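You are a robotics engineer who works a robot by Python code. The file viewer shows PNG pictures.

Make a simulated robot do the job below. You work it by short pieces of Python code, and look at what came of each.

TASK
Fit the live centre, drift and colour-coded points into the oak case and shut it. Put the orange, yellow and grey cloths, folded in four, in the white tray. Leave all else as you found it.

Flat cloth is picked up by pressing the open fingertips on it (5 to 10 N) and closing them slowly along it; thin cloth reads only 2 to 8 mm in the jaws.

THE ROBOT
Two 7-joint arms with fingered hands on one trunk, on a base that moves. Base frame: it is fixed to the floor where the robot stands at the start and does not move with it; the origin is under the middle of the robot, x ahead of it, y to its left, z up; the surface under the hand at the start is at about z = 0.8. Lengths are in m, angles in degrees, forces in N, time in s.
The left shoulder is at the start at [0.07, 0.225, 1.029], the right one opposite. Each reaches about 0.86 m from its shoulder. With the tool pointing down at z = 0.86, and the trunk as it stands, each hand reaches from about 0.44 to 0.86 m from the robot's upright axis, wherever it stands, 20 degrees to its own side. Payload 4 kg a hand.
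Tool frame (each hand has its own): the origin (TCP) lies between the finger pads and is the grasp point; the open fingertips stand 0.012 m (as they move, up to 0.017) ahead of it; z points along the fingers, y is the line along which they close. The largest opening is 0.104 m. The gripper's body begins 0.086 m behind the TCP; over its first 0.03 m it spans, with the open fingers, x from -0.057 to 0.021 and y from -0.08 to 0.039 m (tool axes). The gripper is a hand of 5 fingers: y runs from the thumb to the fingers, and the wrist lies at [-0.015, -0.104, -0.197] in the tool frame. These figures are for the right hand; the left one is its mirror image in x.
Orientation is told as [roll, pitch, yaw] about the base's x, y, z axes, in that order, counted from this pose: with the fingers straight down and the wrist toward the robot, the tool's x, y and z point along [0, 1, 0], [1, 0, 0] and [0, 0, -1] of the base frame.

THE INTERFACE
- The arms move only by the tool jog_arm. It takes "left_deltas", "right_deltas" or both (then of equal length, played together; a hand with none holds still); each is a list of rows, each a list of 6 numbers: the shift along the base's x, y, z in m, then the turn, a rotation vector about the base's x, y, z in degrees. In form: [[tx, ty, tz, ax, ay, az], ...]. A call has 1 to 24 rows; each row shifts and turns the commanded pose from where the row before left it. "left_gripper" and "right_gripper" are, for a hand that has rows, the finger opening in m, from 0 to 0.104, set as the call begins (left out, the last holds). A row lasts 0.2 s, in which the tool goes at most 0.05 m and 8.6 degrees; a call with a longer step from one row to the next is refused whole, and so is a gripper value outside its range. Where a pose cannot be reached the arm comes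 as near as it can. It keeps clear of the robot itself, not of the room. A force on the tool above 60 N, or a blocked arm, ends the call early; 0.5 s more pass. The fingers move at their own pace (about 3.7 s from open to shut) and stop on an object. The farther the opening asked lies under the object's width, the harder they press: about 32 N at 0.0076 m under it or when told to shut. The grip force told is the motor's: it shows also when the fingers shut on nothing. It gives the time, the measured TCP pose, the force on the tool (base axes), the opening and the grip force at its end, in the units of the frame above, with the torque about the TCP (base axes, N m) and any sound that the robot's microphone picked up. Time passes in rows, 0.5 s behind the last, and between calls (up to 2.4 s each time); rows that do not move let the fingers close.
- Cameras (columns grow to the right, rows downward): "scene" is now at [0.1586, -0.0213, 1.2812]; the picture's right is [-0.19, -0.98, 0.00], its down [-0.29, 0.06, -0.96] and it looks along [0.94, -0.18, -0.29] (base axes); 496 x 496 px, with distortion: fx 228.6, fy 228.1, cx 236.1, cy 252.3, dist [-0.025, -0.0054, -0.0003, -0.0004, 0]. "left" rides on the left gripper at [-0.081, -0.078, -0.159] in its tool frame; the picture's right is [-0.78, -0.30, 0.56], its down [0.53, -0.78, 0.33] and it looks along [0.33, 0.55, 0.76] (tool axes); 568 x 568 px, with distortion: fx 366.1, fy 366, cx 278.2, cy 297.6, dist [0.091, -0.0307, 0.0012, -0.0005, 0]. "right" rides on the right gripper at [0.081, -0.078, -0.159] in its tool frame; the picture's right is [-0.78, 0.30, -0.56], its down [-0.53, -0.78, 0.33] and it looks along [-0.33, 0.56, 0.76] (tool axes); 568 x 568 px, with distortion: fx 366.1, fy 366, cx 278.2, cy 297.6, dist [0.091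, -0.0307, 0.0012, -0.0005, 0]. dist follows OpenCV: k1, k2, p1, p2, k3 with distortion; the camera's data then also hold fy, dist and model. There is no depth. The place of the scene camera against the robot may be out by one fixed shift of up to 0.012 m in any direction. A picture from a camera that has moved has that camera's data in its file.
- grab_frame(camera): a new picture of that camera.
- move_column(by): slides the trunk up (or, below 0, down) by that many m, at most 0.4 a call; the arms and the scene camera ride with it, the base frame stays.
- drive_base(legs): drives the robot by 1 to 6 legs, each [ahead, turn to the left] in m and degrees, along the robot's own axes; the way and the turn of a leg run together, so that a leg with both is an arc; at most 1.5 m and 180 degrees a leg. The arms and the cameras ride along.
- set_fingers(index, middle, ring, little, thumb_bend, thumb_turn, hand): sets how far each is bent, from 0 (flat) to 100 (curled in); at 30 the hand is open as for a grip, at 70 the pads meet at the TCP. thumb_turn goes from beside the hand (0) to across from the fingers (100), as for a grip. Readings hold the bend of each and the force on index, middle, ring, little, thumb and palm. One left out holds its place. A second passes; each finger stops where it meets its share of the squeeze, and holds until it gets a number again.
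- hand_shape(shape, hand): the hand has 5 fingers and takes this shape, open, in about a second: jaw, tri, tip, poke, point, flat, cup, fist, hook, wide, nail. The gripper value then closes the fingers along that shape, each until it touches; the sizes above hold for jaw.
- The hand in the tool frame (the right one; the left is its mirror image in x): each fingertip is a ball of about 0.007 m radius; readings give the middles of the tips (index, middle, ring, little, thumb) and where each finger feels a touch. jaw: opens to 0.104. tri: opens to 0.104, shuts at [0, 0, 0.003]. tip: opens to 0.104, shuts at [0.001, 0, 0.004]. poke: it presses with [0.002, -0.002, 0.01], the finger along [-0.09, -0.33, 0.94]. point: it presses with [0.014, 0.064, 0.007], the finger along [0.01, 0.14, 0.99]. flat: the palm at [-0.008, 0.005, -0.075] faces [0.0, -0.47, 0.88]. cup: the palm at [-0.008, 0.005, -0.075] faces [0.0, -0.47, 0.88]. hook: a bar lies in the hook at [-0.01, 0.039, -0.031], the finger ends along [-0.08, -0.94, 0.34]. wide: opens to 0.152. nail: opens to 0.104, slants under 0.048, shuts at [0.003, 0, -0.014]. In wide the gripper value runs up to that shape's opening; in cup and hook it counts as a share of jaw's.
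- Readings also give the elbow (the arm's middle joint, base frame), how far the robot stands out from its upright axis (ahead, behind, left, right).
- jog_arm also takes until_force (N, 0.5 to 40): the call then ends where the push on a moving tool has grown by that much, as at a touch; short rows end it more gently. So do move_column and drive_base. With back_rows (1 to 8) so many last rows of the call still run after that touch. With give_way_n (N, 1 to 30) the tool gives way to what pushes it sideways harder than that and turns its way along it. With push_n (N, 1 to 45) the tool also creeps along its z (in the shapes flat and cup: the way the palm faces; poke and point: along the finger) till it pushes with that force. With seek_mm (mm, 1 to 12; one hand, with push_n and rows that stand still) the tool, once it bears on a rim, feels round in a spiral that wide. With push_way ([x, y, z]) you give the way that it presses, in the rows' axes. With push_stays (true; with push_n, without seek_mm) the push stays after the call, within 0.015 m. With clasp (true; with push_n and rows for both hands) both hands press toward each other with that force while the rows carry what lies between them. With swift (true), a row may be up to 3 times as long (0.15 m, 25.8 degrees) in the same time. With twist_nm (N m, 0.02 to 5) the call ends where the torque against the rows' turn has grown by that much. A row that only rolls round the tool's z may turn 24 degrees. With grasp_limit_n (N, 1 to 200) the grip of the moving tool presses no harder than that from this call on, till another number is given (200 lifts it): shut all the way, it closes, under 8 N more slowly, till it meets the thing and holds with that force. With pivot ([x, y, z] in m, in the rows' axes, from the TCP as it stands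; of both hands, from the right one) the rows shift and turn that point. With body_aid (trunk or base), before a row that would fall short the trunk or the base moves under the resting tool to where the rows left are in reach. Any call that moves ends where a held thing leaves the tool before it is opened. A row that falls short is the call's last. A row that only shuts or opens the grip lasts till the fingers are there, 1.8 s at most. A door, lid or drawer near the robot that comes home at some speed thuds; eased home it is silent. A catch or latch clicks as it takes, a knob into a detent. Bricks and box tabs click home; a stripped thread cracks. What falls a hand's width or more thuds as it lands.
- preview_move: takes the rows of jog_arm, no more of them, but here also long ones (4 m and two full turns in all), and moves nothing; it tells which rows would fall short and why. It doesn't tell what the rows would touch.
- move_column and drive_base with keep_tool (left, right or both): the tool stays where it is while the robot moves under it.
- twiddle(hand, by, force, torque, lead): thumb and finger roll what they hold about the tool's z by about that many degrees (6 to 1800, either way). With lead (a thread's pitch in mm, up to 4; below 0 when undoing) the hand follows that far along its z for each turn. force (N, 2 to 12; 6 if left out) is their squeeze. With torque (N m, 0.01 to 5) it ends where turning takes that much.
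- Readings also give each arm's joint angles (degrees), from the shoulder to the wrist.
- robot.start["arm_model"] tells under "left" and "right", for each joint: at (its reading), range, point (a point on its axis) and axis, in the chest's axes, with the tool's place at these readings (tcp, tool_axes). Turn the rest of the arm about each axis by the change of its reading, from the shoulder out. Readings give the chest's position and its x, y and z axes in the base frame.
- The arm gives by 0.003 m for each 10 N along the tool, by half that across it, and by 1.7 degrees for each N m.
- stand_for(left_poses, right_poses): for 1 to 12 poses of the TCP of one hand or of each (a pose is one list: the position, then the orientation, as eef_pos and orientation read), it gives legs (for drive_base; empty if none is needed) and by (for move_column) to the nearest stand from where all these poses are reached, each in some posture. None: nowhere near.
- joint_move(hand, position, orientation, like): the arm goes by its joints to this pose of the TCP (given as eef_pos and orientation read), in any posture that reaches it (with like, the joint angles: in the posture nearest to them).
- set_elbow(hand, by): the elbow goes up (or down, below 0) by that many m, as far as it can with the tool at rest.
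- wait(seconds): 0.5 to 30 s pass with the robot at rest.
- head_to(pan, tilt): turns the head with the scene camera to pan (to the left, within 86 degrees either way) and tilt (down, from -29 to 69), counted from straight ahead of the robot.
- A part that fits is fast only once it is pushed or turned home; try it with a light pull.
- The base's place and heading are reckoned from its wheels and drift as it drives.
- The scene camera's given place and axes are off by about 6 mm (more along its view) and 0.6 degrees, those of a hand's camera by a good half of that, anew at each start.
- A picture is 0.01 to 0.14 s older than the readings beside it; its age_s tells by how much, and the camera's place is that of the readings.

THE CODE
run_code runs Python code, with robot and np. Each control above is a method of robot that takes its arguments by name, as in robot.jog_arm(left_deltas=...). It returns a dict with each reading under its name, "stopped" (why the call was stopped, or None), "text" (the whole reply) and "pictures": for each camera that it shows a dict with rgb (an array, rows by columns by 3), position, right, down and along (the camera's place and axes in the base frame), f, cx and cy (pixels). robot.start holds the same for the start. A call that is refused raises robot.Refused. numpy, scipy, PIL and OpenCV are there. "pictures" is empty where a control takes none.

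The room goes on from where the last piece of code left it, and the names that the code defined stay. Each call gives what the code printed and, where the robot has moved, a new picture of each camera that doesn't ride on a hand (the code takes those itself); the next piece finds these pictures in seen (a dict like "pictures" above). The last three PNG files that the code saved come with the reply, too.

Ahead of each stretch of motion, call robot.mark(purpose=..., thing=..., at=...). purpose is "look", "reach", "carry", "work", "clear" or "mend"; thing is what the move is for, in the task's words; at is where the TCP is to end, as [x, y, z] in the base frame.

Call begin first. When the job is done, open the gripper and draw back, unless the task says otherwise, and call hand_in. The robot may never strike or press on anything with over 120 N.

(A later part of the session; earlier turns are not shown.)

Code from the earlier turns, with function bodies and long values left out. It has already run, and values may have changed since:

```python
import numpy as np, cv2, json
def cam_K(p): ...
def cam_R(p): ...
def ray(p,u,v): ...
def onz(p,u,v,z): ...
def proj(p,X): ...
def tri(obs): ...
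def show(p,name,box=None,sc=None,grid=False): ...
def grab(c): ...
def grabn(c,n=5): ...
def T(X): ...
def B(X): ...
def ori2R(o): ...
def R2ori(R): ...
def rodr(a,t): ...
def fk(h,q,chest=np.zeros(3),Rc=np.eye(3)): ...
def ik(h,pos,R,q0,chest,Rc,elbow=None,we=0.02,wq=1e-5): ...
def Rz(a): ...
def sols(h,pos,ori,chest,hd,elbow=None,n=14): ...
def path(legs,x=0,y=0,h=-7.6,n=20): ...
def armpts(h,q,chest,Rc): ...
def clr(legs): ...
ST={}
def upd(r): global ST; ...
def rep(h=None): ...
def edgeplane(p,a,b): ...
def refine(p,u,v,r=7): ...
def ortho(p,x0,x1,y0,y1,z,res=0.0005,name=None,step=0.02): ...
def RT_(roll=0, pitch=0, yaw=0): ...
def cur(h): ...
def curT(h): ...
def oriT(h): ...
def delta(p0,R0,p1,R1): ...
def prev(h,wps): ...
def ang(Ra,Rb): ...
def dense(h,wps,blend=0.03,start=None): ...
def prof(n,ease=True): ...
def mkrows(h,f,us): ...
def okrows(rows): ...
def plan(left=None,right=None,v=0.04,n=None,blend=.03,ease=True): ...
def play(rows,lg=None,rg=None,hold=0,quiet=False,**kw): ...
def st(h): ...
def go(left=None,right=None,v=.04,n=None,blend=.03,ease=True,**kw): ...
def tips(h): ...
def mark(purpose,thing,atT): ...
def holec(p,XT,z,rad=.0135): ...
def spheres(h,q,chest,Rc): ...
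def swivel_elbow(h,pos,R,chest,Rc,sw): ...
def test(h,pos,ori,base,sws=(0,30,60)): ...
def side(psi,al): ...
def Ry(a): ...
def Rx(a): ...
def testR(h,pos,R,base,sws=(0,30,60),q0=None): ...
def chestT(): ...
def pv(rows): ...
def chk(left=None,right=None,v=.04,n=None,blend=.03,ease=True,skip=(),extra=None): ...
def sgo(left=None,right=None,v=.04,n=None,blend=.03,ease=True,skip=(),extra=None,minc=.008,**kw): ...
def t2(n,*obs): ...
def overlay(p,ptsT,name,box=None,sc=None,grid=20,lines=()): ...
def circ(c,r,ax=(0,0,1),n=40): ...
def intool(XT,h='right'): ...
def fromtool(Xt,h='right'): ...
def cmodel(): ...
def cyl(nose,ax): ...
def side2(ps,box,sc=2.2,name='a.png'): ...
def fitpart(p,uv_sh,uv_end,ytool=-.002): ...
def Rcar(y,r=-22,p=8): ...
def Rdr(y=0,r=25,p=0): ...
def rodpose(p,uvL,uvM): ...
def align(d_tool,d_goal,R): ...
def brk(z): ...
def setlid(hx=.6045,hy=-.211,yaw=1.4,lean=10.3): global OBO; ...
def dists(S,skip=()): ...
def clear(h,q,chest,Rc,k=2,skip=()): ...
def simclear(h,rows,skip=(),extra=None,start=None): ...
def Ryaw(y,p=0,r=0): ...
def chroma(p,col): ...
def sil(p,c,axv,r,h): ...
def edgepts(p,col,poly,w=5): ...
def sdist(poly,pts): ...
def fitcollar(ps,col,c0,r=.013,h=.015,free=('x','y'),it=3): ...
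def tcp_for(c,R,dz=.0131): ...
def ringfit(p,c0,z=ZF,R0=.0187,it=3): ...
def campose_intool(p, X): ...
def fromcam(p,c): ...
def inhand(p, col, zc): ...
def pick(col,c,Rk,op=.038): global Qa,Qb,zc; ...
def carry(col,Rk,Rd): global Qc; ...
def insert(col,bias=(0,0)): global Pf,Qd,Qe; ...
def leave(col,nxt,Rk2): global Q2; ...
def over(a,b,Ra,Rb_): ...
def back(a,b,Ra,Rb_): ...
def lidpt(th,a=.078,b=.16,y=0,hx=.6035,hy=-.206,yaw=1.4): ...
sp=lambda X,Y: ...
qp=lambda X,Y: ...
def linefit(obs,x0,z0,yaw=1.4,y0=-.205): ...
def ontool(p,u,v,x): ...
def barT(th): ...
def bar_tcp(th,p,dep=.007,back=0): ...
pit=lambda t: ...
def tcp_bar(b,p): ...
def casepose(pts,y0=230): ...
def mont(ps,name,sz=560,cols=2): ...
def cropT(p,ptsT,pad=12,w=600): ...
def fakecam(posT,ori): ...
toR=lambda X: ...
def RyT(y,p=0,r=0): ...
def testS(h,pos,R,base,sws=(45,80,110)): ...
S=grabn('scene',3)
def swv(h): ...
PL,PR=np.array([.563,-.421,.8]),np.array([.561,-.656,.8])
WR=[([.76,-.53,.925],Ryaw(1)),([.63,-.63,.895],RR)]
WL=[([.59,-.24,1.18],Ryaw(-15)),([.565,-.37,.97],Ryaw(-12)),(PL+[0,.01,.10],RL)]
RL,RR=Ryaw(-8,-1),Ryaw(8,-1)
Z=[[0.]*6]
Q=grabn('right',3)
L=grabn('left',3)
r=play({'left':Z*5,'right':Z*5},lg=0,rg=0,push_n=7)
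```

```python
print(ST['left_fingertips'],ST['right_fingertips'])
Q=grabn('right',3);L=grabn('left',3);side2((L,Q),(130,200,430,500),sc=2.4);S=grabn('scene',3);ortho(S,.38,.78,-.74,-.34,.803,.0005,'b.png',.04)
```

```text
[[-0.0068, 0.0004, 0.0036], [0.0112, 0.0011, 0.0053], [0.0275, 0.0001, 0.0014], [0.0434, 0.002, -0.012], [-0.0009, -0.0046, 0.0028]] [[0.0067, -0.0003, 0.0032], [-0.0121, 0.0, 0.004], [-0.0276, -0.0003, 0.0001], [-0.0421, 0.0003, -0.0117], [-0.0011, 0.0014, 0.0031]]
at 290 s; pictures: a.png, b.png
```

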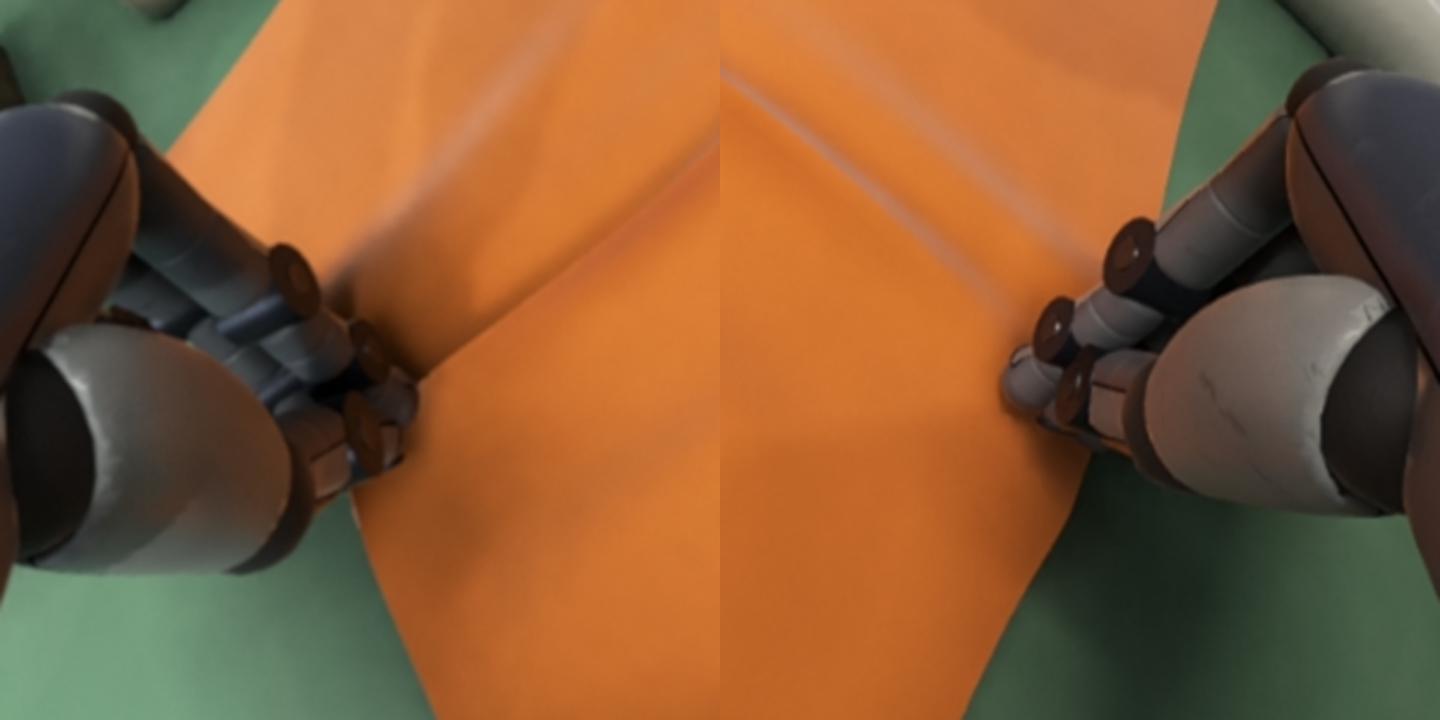

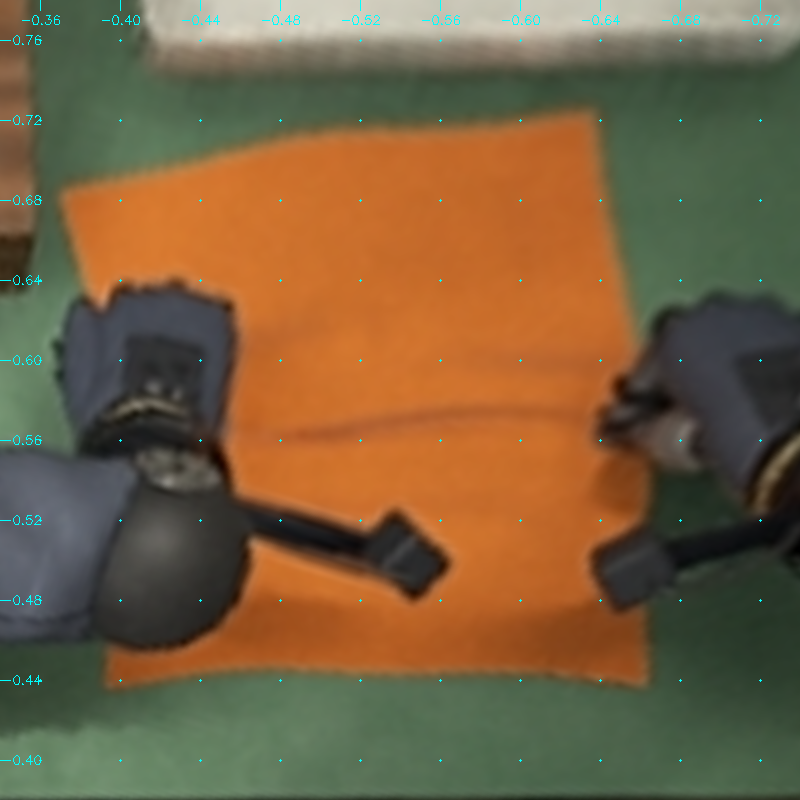

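```python
mark('work','orange cloth (first fold)',[.70,-.656,.98])
go(left=[(curT('left')+[0.005,0,.04],RL)],right=[(curT('right')+[0.005,0,.04],RR)],n=5)
print(ST['left_fingertips'],ST['right_fingertips'])
Q=grabn('right',3);L=grabn('left',3);side2((L,Q),(100,170,460,530),sc=2);S=grabn('scene',3);ortho(S,.38,.78,-.74,-.34,.803,.0005,'b.png',.04)
```

```text
L T [ 0.5677 -0.4212  0.8504] ori [-0.1 -1.  -8.2] F [ 0.  -0.7 -0.4] op 0.0 gf 32.0 ff [0.0, 0.0, 0.0, 0.0, 0.0, 0.1] el [ 0.427 -0.089  1.113] q [26, -3, -90, 77, -12, -74, 85]
R T [ 0.5649 -0.6558  0.8509] ori [ 0.1 -0.6  7.8] F [-1.   0.5 -1.6] op 0.0 gf 2.9 ff [0.0, 0.0, 0.1, 0.0, 0.1, 0.0] el [ 0.372 -0.813  1.316] q [45, 72, -114, 101, -34, -30, 121]
t 291.5 stopped None ["left joints allow a turn about the tool's z of: [80.0, -10.0]", "right joints allow a turn about the tool's z of: [170.0, -20.0]", 'stops so far: 1']
[[-0.0068, 0.0004, 0.0036], [0.0109, 0.0018, 0.0046], [0.0275, 0.0001, 0.0014], [0.0434, 0.002, -0.012], [0.0005, -0.0036, 0.0019]] [[0.0068, 0.0032, 0.0037], [-0.0129, 0.0037, 0.0042], [-0.0275, 0.0024, -0.0003], [-0.0423, 0.0057, -0.0124], [-0.0024, -0.0058, 0.0016]]
at 292 s; pictures: scene, a.png, b.png
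```

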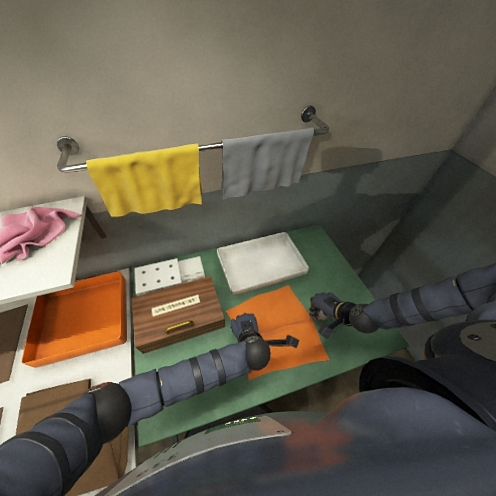

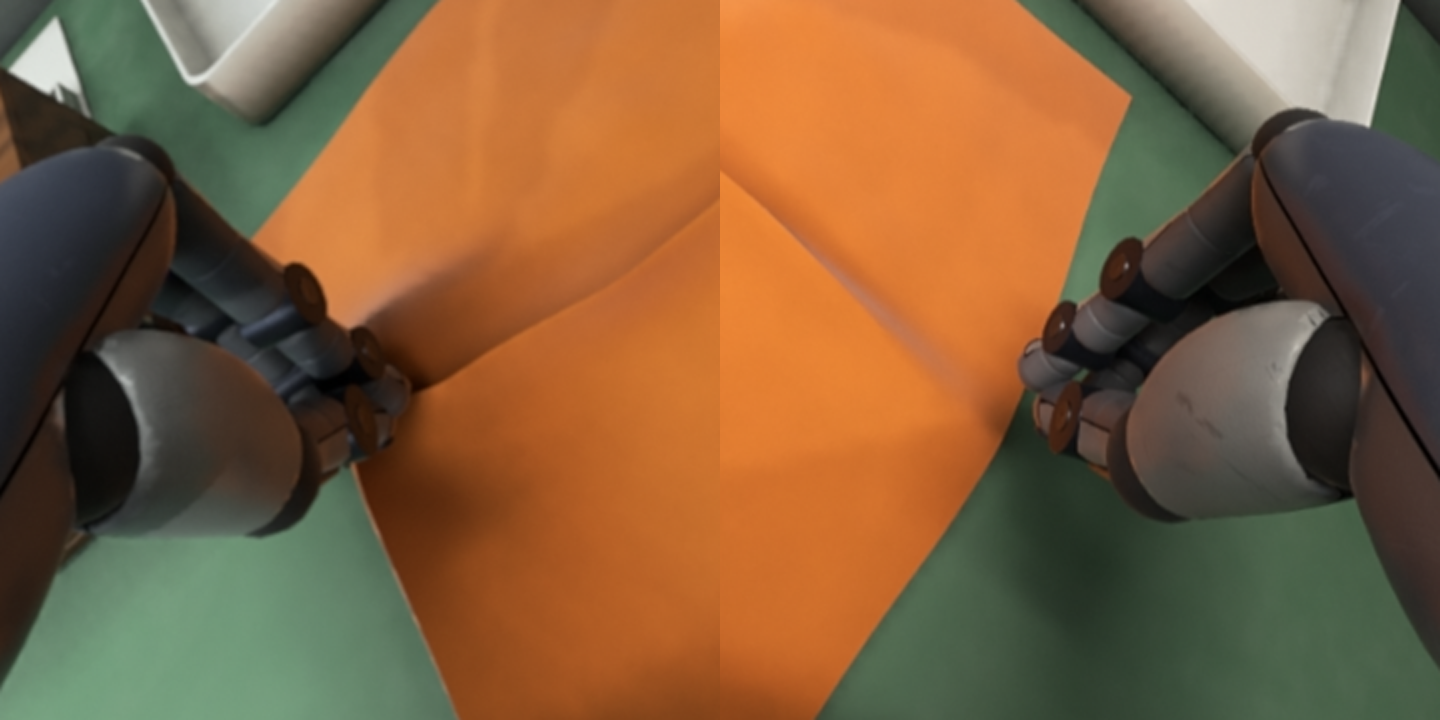

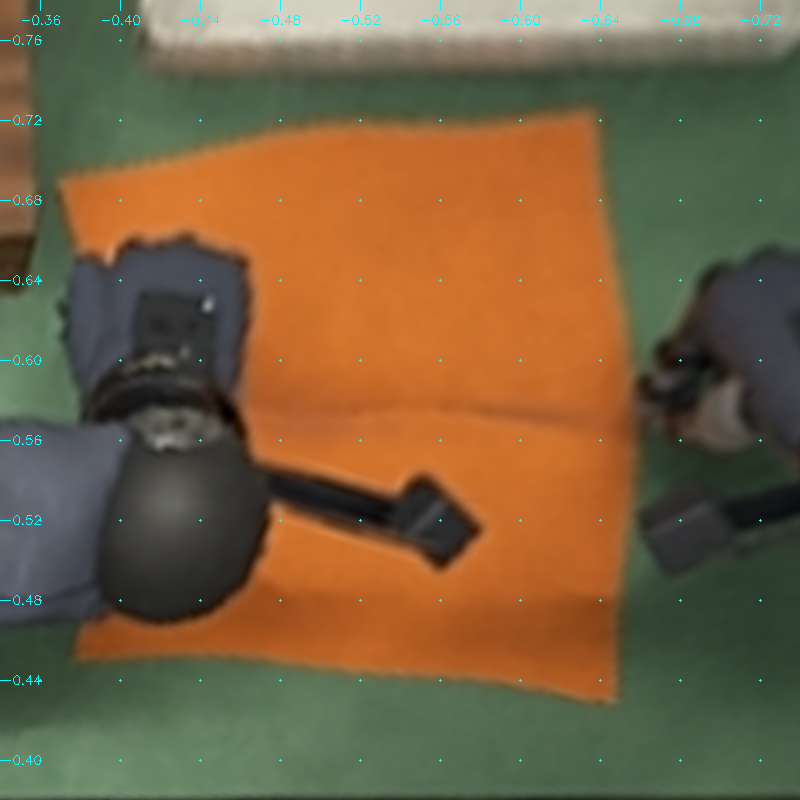

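```python
RL,RR=Ryaw(-16,-.5),Ryaw(17,0)
PR=np.array([.574,-.621,.8])
mark('mend','orange cloth (pinch again)',PR+[0,0,.012])
sgo(left=[(curT('left')+[0,0,-.012],RL)],right=[(PR+[0,0,.045],RR),(PR+[0,0,.022],RR)],n=6,hold=3,skip=('table',),rg=.05)
print(swv('right'),swv('left'))
Q=grabn('right',3);show(Q,'a.png',(100,170,460,530),3)
```

```text
6 rows: every row is in reach
   left [(0.023, 'case', 'finger', 5), (0.117, 'chandle', 'hand', 5), (0.126, 'wtray', 'finger', 5), (0.183, 'shelf', 'upper', 5)] [28, -1, -92, 76, -9, -68, 81] [0.43, -0.08, 1.12]
   right [(0.058, 'post', 'upper', 0), (0.114, 'wtray', 'finger', 5), (0.118, 'fence', 'upper', 0), (0.237, 'case', 'finger', 5)] [44, 65, -114, 95, -37, -26, 119] [0.4, -0.8, 1.29]
L T [ 0.5683 -0.4208  0.8377] ori [  0.1  -0.5 -15.6] F [-0.7 -0.7  1.4] op 0.0 gf 32.1 ff [0.1, 0.0, 0.1, 0.0, 0.1, 0.0] el [ 0.433 -0.08   1.116] q [28, -1, -92, 76, -10, -68, 81]
R T [ 0.5744 -0.621   0.8218] ori [ 0.1 -0.1 17.2] F [ 0.   1.6 -0.2] op 0.0493 gf 0.0 ff [0.1, 0.1, 0.1, 0.1, 0.0, 0.0] el [ 0.394 -0.795  1.288] q [43, 65, -112, 95, -37, -25, 119]
t 294.7 stopped None ["left joints allow a turn about the tool's z of: [80.0, -10.0]", "right joints allow a turn about the tool's z of: [190.0, -20.0]", 'stops so far: 1']
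(136, [(0.066, 'post', 'upper'), (0.126, 'fence', 'upper')]) (42, [(0.039, 'case', 'hand'), (0.117, 'chandle', 'hand')])
at 295 s; pictures: scene, a.png
```

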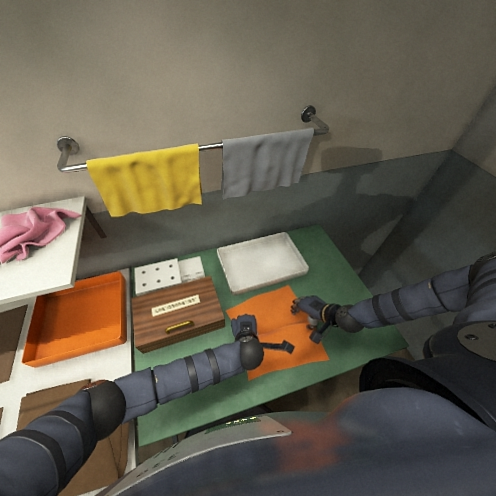

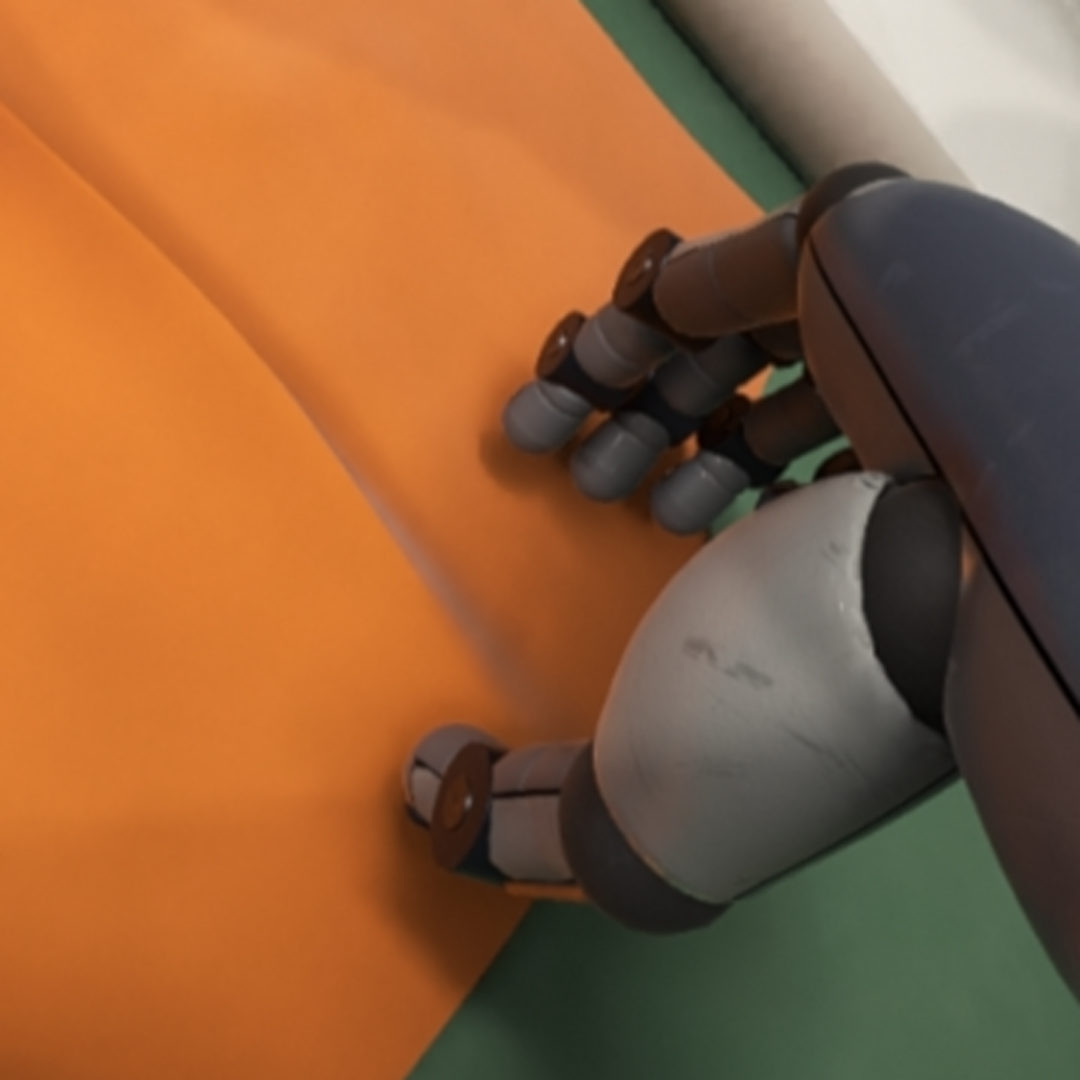

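```python
d=.8145-curT('right')[2]
play({'right':[[0,0,float(d),0,0,0]]+Z*3},push_n=8)
play({'right':Z*3},rg=0,push_n=8)
print(ST['right_fingertips'])
Q=grabn('right',3);show(Q,'a.png',(100,170,460,530),3);S=grabn('scene',3);ortho(S,.38,.78,-.74,-.34,.803,.0005,'b.png',.04)
```

```text
R T [ 0.5755 -0.6202  0.8122] ori [ 0.1  0.  17.2] F [-1.6  0.3  8.7] op 0.0508 gf 0.1 ff [0.0, 0.1, 0.1, 0.0, 0.0, 0.1] el [ 0.395 -0.791  1.28 ] q [41, 64, -111, 93, -38, -25, 120]
t 296.0 stopped None ["right joints allow a turn about the tool's z of: [260.0, -10.0]", 'stops so far: 1']
R T [ 0.574  -0.6196  0.8126] ori [ 0.2 -0.1 17.2] F [-3.4  0.3  6.5] op 0.0 gf 32.1 ff [0.0, 0.0, 0.0, 0.0, 0.0, 0.0] el [ 0.394 -0.792  1.28 ] q [41, 64, -111, 93, -39, -25, 120]
t 298.9 stopped None ["right joints allow a turn about the tool's z of: [260.0, -10.0]", 'stops so far: 1']
[[0.007, 0.0043, 0.0052], [-0.0152, 0.0029, 0.003], [-0.0273, -0.0001, 0.0005], [-0.0432, 0.0023, -0.0124], [-0.001, -0.0093, 0.0033]]
at 299 s; pictures: scene, a.png, b.png
```

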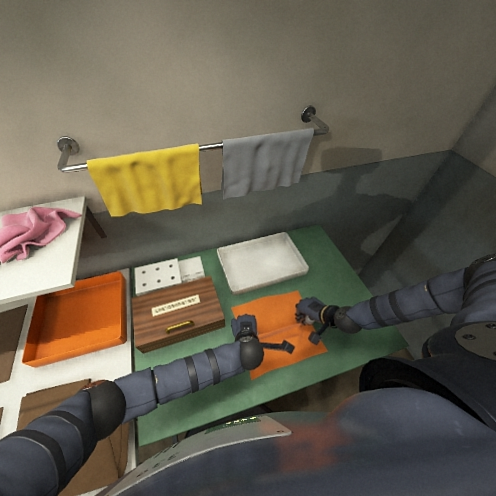

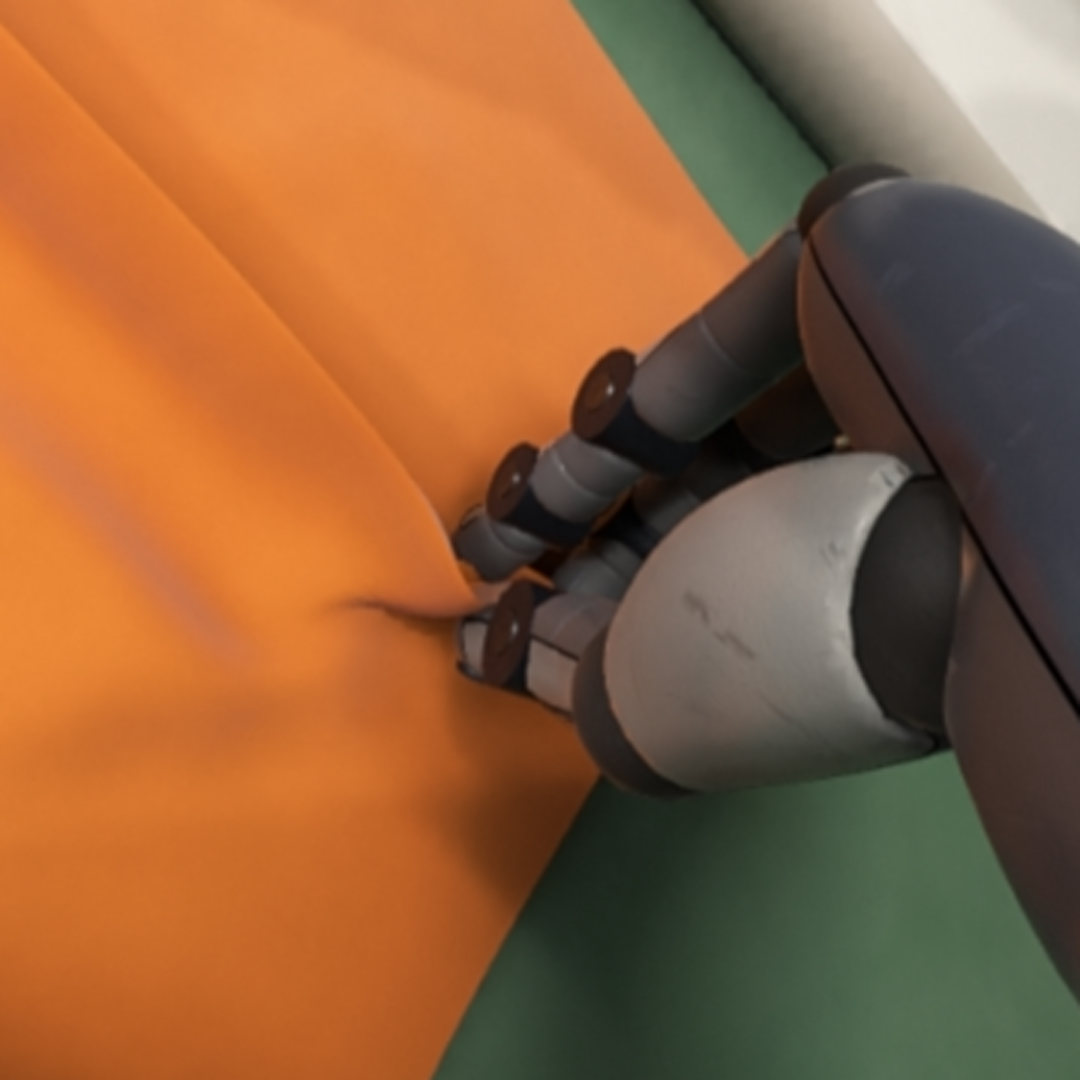

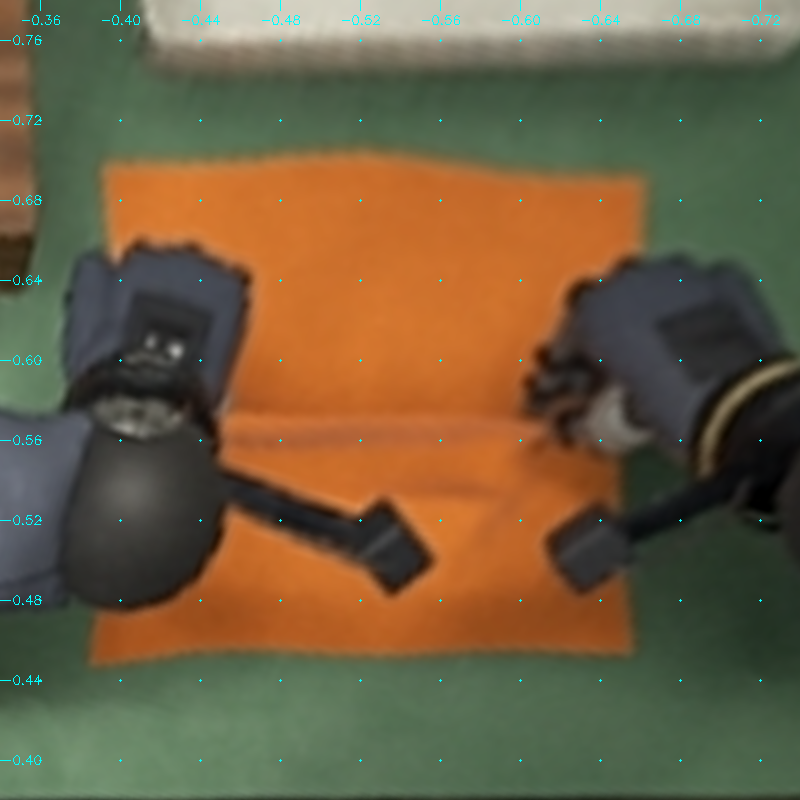

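```python
mark('work','orange cloth (first fold)',[.70,-.625,.968])
yl,yr=-.424,-.625
sgo(left=[([.585,yl,.90],RL),([.695,yl,.968],RL)],right=[([.59,yr,.90],RR),([.695,yr,.968],RR)],v=.028,blend=.04,skip=('table',))
print(ST['left_fingertips'],ST['right_fingertips']);print(swv('right'),swv('left'))
Q=grabn('right',3);L=grabn('left',3);side2((L,Q),(0,100,568,568),sc=1.25);S=grabn('scene',3);show(S,'b.png',(190,230,380,390),6,20)
```

```text
10 rows: every row is in reach
   left [(0.026, 'case', 'finger', 0), (0.109, 'shelf', 'upper', 9), (0.112, 'wtray', 'finger', 7), (0.118, 'chandle', 'hand', 0)] [44, -2, -80, 80, 9, -73, 65] [0.51, -0.08, 1.17]
   right [(0.06, 'post', 'upper', 3), (0.112, 'wtray', 'finger', 7), (0.121, 'fence', 'upper', 3), (0.161, 'cloths', 'hand', 9)] [90, 67, -138, 103, 17, -18, 79] [0.43, -0.8, 1.39]
L T [ 0.6956 -0.4241  0.9678] ori [  0.   -0.6 -16.1] F [-1.4 -1.3  0. ] op 0.0 gf 32.1 ff [0.0, 0.0, 0.0, 0.0, 0.1, 0.1] el [ 0.511 -0.082  1.171] q [44, -2, -80, 80, 9, -74, 65]
R T [ 0.6955 -0.6253  0.9661] ori [-0.2  0.1 16.7] F [-2.3  1.3  0. ] op 0.0 gf 32.0 ff [0.0, 0.0, 0.0, 0.1, 0.1, 0.0] el [ 0.418 -0.808  1.373] q [80, 70, -125, 104, 26, -21, 66]
t 301.5 stopped None ["left joints allow a turn about the tool's z of: [120.0, -30.0]", "right joints allow a turn about the tool's z of: [150.0, -10.0]", 'stops so far: 1']
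[[-0.0068, 0.0004, 0.0036], [0.0109, 0.0018, 0.0046], [0.0275, 0.0001, 0.0014], [0.0434, 0.002, -0.012], [0.0005, -0.0036, 0.0019]] [[0.0069, 0.0042, 0.0042], [-0.006, 0.0044, 0.0042], [-0.0273, -0.0001, 0.0005], [-0.0432, 0.0023, -0.0124], [0.0011, -0.0095, 0.0033]]
(120, [(0.072, 'post', 'upper'), (0.132, 'fence', 'upper')]) (50, [(0.108, 'shelf', 'upper'), (0.138, 'case', 'hand')])
at 302 s; pictures: scene, a.png, b.png
```

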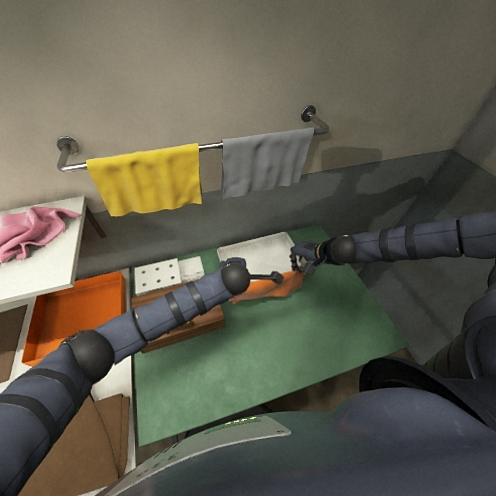

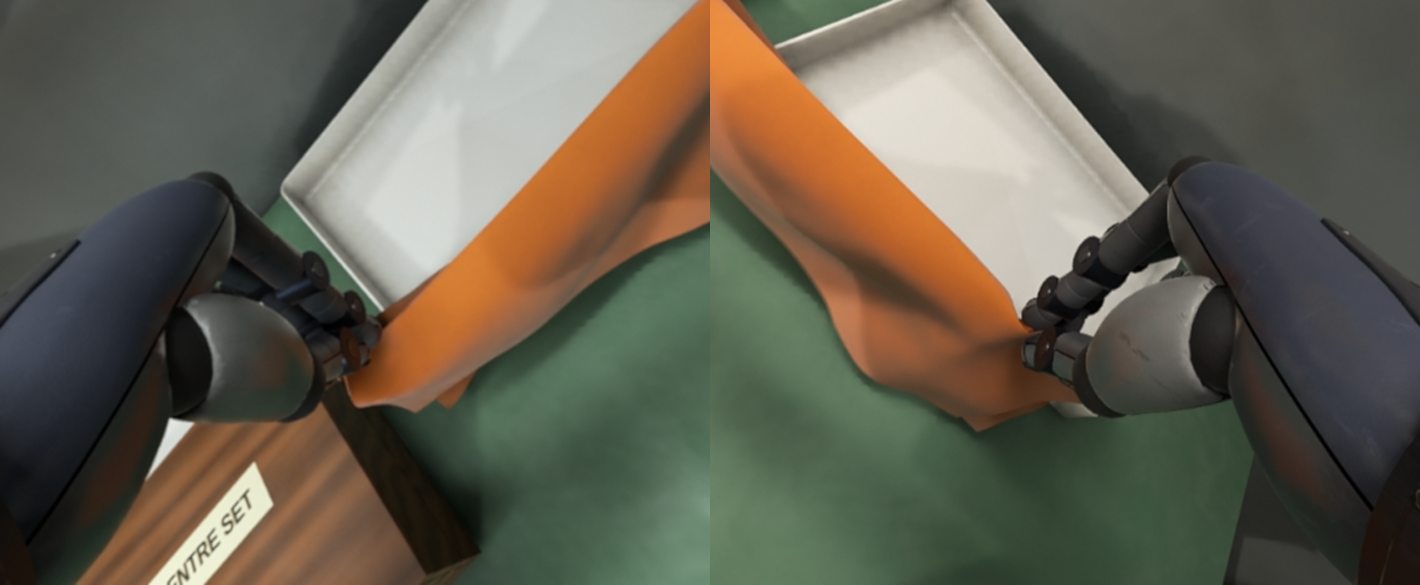

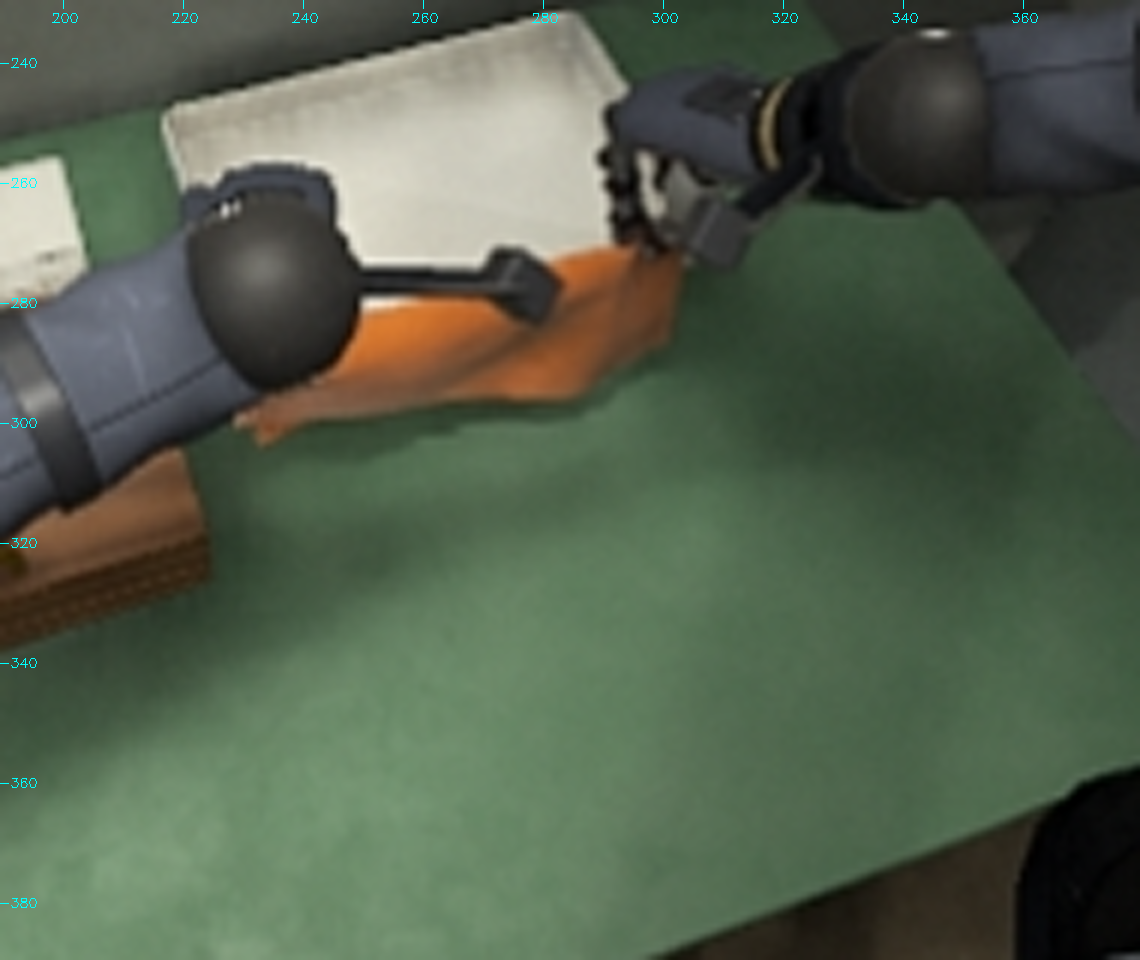

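```python
yl,yr=-.430,-.633
path=[(.675,.94),(.625,.895),(.575,.845),(.542,.823)]
mark('work','orange cloth (first fold)',[.542,yr,.823])
sgo(left=[([x,yl,z],RL) for x,z in path],right=[([x,yr,z],RR) for x,z in path],v=.024,blend=.03,skip=('table',))
print(swv('right'),swv('left'))
Q=grabn('right',3);L=grabn('left',3);side2((L,Q),(0,0,568,568),sc=1.25);S=grabn('scene',3);ortho(S,.42,.78,-.74,-.34,.803,.0005,'b.png',.04)
```

```text
11 rows: every row is in reach
   left [(0.025, 'case', 'finger', 5), (0.098, 'wtray', 'finger', 2), (0.113, 'shelf', 'upper', 0), (0.124, 'chandle', 'hand', 7)] [25, -3, -94, 74, -13, -68, 83] [0.42, -0.09, 1.11]
   right [(0.05, 'post', 'upper', 10), (0.098, 'wtray', 'finger', 2), (0.109, 'fence', 'upper', 10), (0.172, 'cloths', 'hand', 0)] [28, 70, -97, 98, -40, -24, 115] [0.35, -0.81, 1.29]
L T [ 0.542  -0.4303  0.8229] ori [  0.   -0.6 -16. ] F [ 0.2 -0.6  0.5] op 0.0 gf 31.9 ff [0.1, 0.1, 0.1, 0.0, 0.0, 0.0] el [ 0.422 -0.09   1.11 ] q [26, -3, -95, 74, -12, -68, 84]
R T [ 0.5422 -0.6338  0.8224] ori [ 0.1 -0.1 17.2] F [-1.4  1.6  0.9] op 0.0 gf 32.3 ff [0.0, 0.0, 0.1, 0.0, 0.0, 0.1] el [ 0.347 -0.807  1.284] q [24, 70, -92, 97, -40, -23, 113]
t 305.1 stopped None ["left joints allow a turn about the tool's z of: [80.0, -10.0]", "right joints allow a turn about the tool's z of: [180.0, -10.0]", 'stops so far: 1']
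(134, [(0.047, 'post', 'upper'), (0.106, 'fence', 'upper')]) (40, [(0.058, 'case', 'hand'), (0.136, 'chandle', 'hand')])
at 305 s; pictures: scene, a.png, b.png
```

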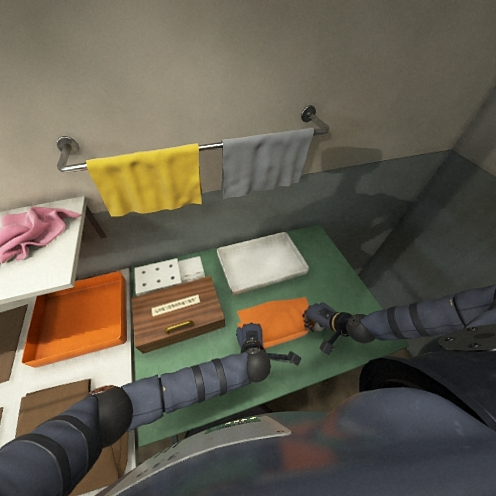

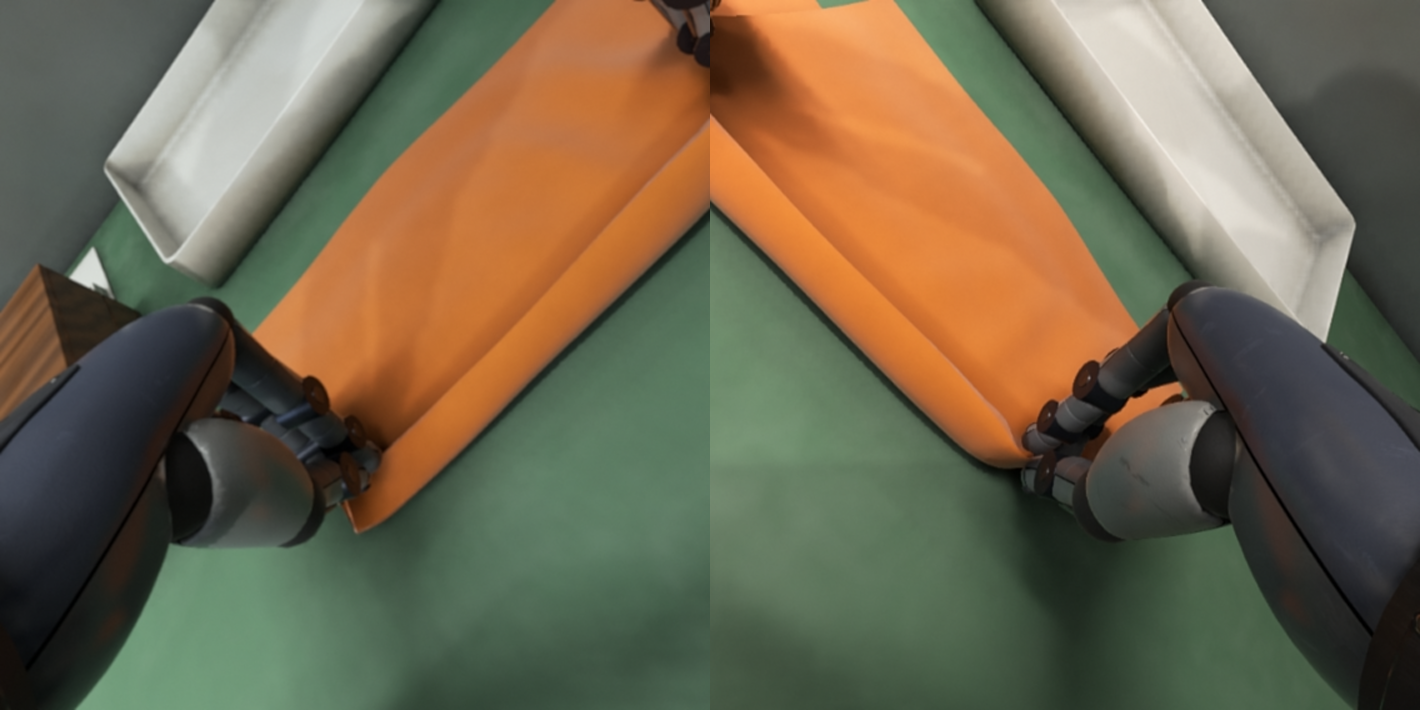

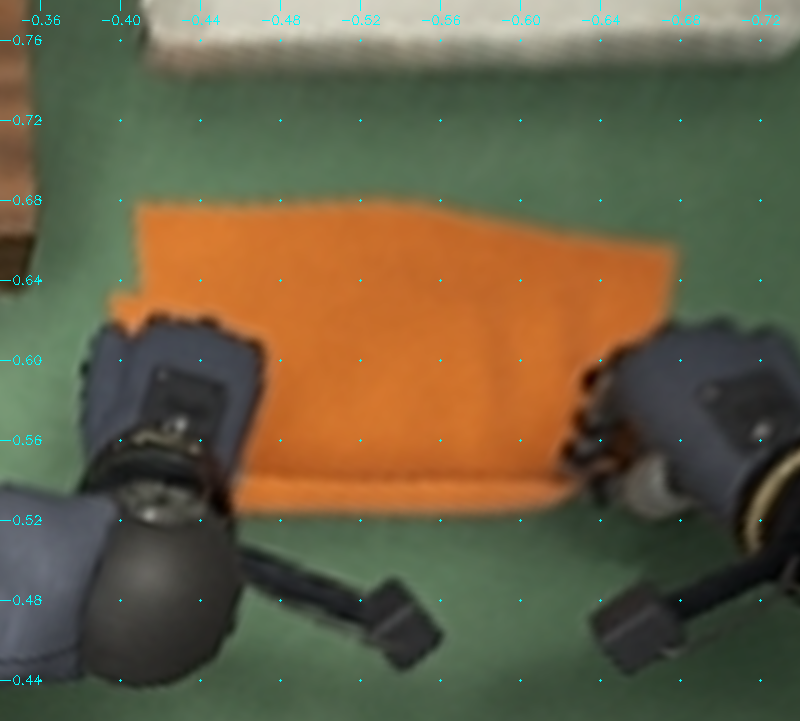

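```python
RL2,RR2=Ryaw(-16,8),Ryaw(17,12)
sgo(left=[([.502,yl,.821],RL2)],right=[([.502,yr,.821],RR2)],n=5,skip=('table',))
print(swv('right'),swv('left'))
Q=grabn('right',3);L=grabn('left',3);side2((L,Q),(0,0,568,568),sc=1.25);S=grabn('scene',3);ortho(S,.42,.78,-.74,-.34,.803,.0005,'b.png',.04)
```

```text
5 rows: every row is in reach
   left [(0.046, 'case', 'finger', 0), (0.137, 'chandle', 'finger', 0), (0.15, 'wtray', 'finger', 0), (0.2, 'shelf', 'upper', 0)] [24, -4, -94, 76, -4, -72, 79] [0.41, -0.09, 1.11]
   right [(0.048, 'post', 'upper', 0), (0.107, 'fence', 'upper', 0), (0.149, 'wtray', 'finger', 0), (0.254, 'case', 'finger', 0)] [37, 70, -108, 102, -10, -25, 90] [0.37, -0.81, 1.3]
L T [ 0.5013 -0.4302  0.8209] ori [  0.    8.2 -15.9] F [ 1.1 -1.7  1. ] op 0.0 gf 32.0 ff [0.1, 0.1, 0.1, 0.0, 0.0, 0.1] el [ 0.411 -0.094  1.106] q [24, -4, -93, 76, -4, -72, 79]
R T [ 0.5012 -0.6334  0.8208] ori [-0.2 11.8 17. ] F [-1.3  1.4 -0.8] op 0.0 gf 32.3 ff [0.0, 0.0, 0.0, 0.1, 0.1, 0.0] el [ 0.365 -0.809  1.299] q [36, 70, -106, 102, -10, -25, 90]
t 306.6 stopped None ["left joints allow a turn about the tool's z of: [70.0, 0.0]", "right joints allow a turn about the tool's z of: [160.0, -300.0]", 'stops so far: 1']
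(138, [(0.055, 'post', 'upper'), (0.114, 'fence', 'upper')]) (36, [(0.082, 'case', 'hand'), (0.152, 'chandle', 'hand')])
at 307 s; pictures: scene, a.png, b.png
```

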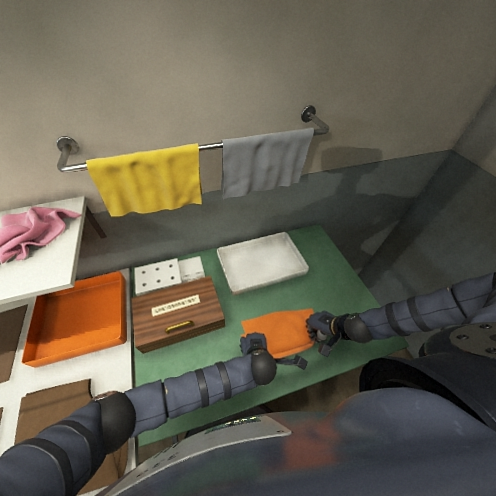

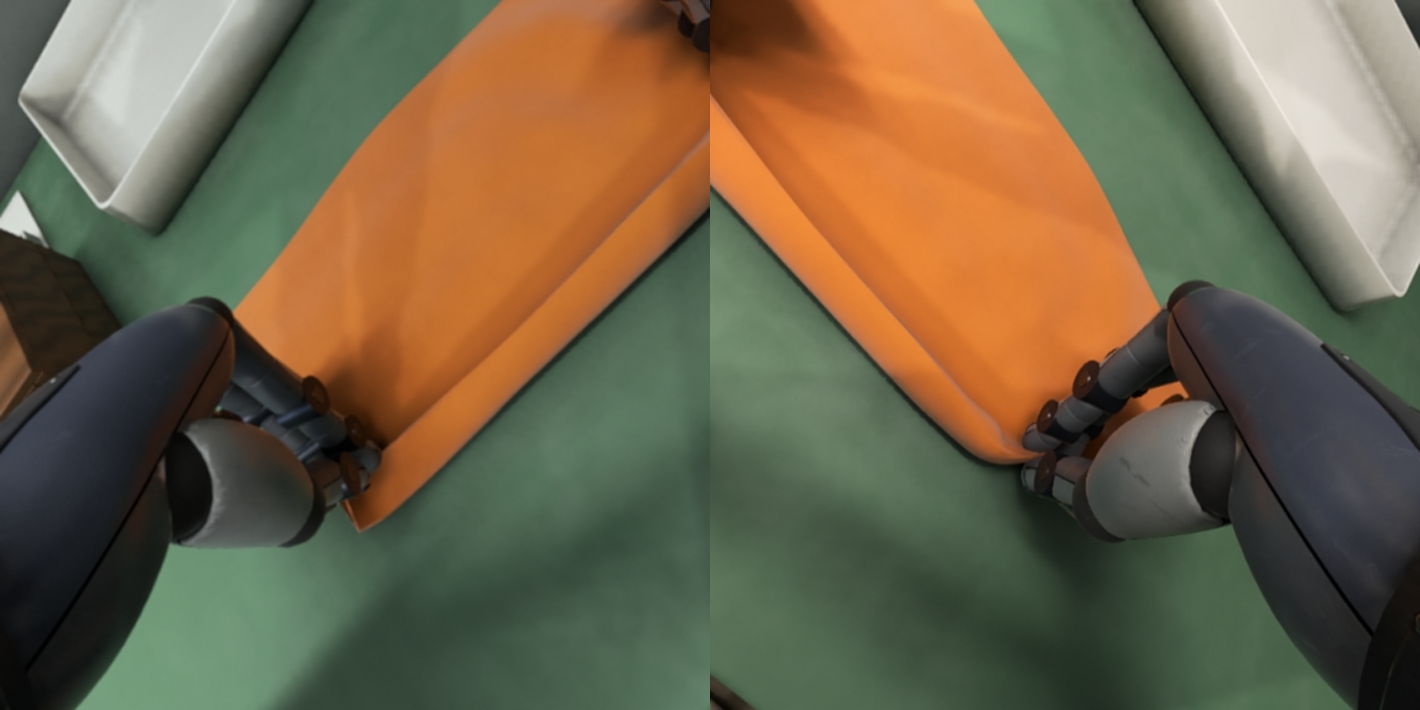

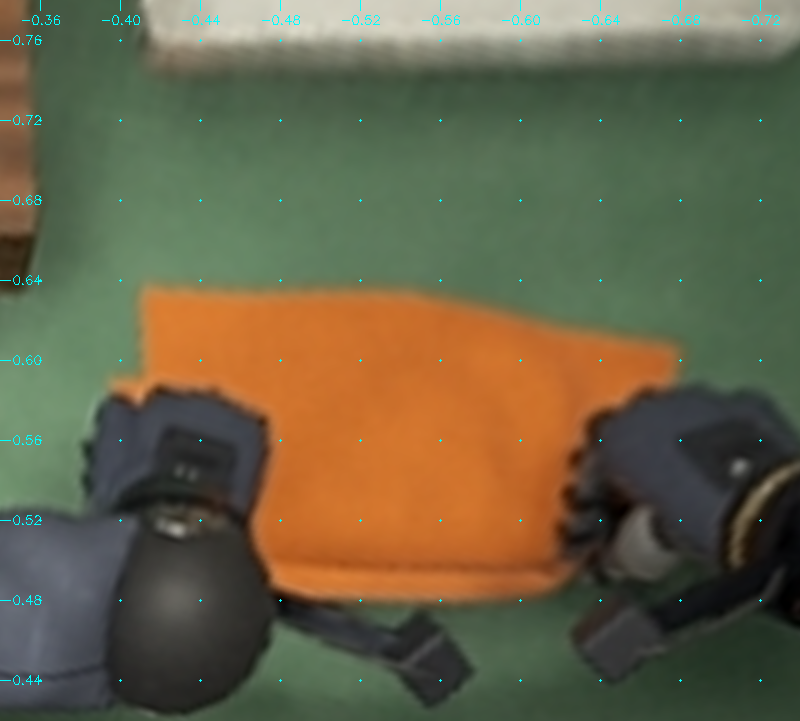

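```python
mark('mend','orange cloth (even up the first fold)',[.49,yr,.968])
RL3,RR3=Ryaw(-16,22),Ryaw(17,22)
sgo(left=[([.50,yl,.90],Ryaw(-16,16)),([.49,yl,.968],RL3)],right=[([.50,yr,.90],Ryaw(17,19)),([.49,yr,.968],RR3)],v=.028,skip=('table',))
print(swv('right'),swv('left'))
Q=grabn('right',3);L=grabn('left',3);S=grabn('scene',3);show(L,'a.png',(168,168,568,568),3,20);show(Q,'c.png',(0,168,400,568),3,20);show(S,'b.png',(210,280,400,420),6,20)
```

```text
7 rows: every row is in reach
   left [(0.07, 'case', 'finger', 0), (0.149, 'chandle', 'finger', 2), (0.174, 'shelf', 'upper', 6), (0.179, 'wtray', 'finger', 0)] [31, -6, -81, 96, 16, -100, 69] [0.45, -0.11, 1.13]
   right [(0.032, 'post', 'upper', 6), (0.09, 'fence', 'upper', 6), (0.176, 'wtray', 'finger', 0), (0.259, 'case', 'finger', 1)] [61, 88, -111, 127, 40, -41, 45] [0.31, -0.84, 1.39]
L T [ 0.49   -0.4296  0.968 ] ori [ -0.2  21.7 -16. ] F [ 0.6 -1.6  0. ] op 0.0 gf 31.6 ff [0.0, 0.0, 0.0, 0.0, 0.0, 0.0] el [ 0.482 -0.1    1.149] q [38, -5, -88, 97, 23, -97, 76]
R T [ 0.4895 -0.6332  0.9682] ori [-0.1 22.2 16.8] F [ 0.2  1.3 -0.3] op 0.0 gf 31.8 ff [0.0, 0.0, 0.0, 0.0, 0.0, 0.0] el [ 0.315 -0.835  1.388] q [67, 88, -118, 127, 40, -41, 45]
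t 308.5 stopped None ["left joints allow a turn about the tool's z of: [140.0, -10.0]", "right joints allow a turn about the tool's z of: [120.0, -210.0]", 'stops so far: 1']
(120, [(0.032, 'post', 'upper'), (0.09, 'fence', 'upper')]) (44, [(0.14, 'shelf', 'upper'), (0.162, 'case', 'hand')])
at 309 s; pictures: scene, a.png, c.png, b.png
```

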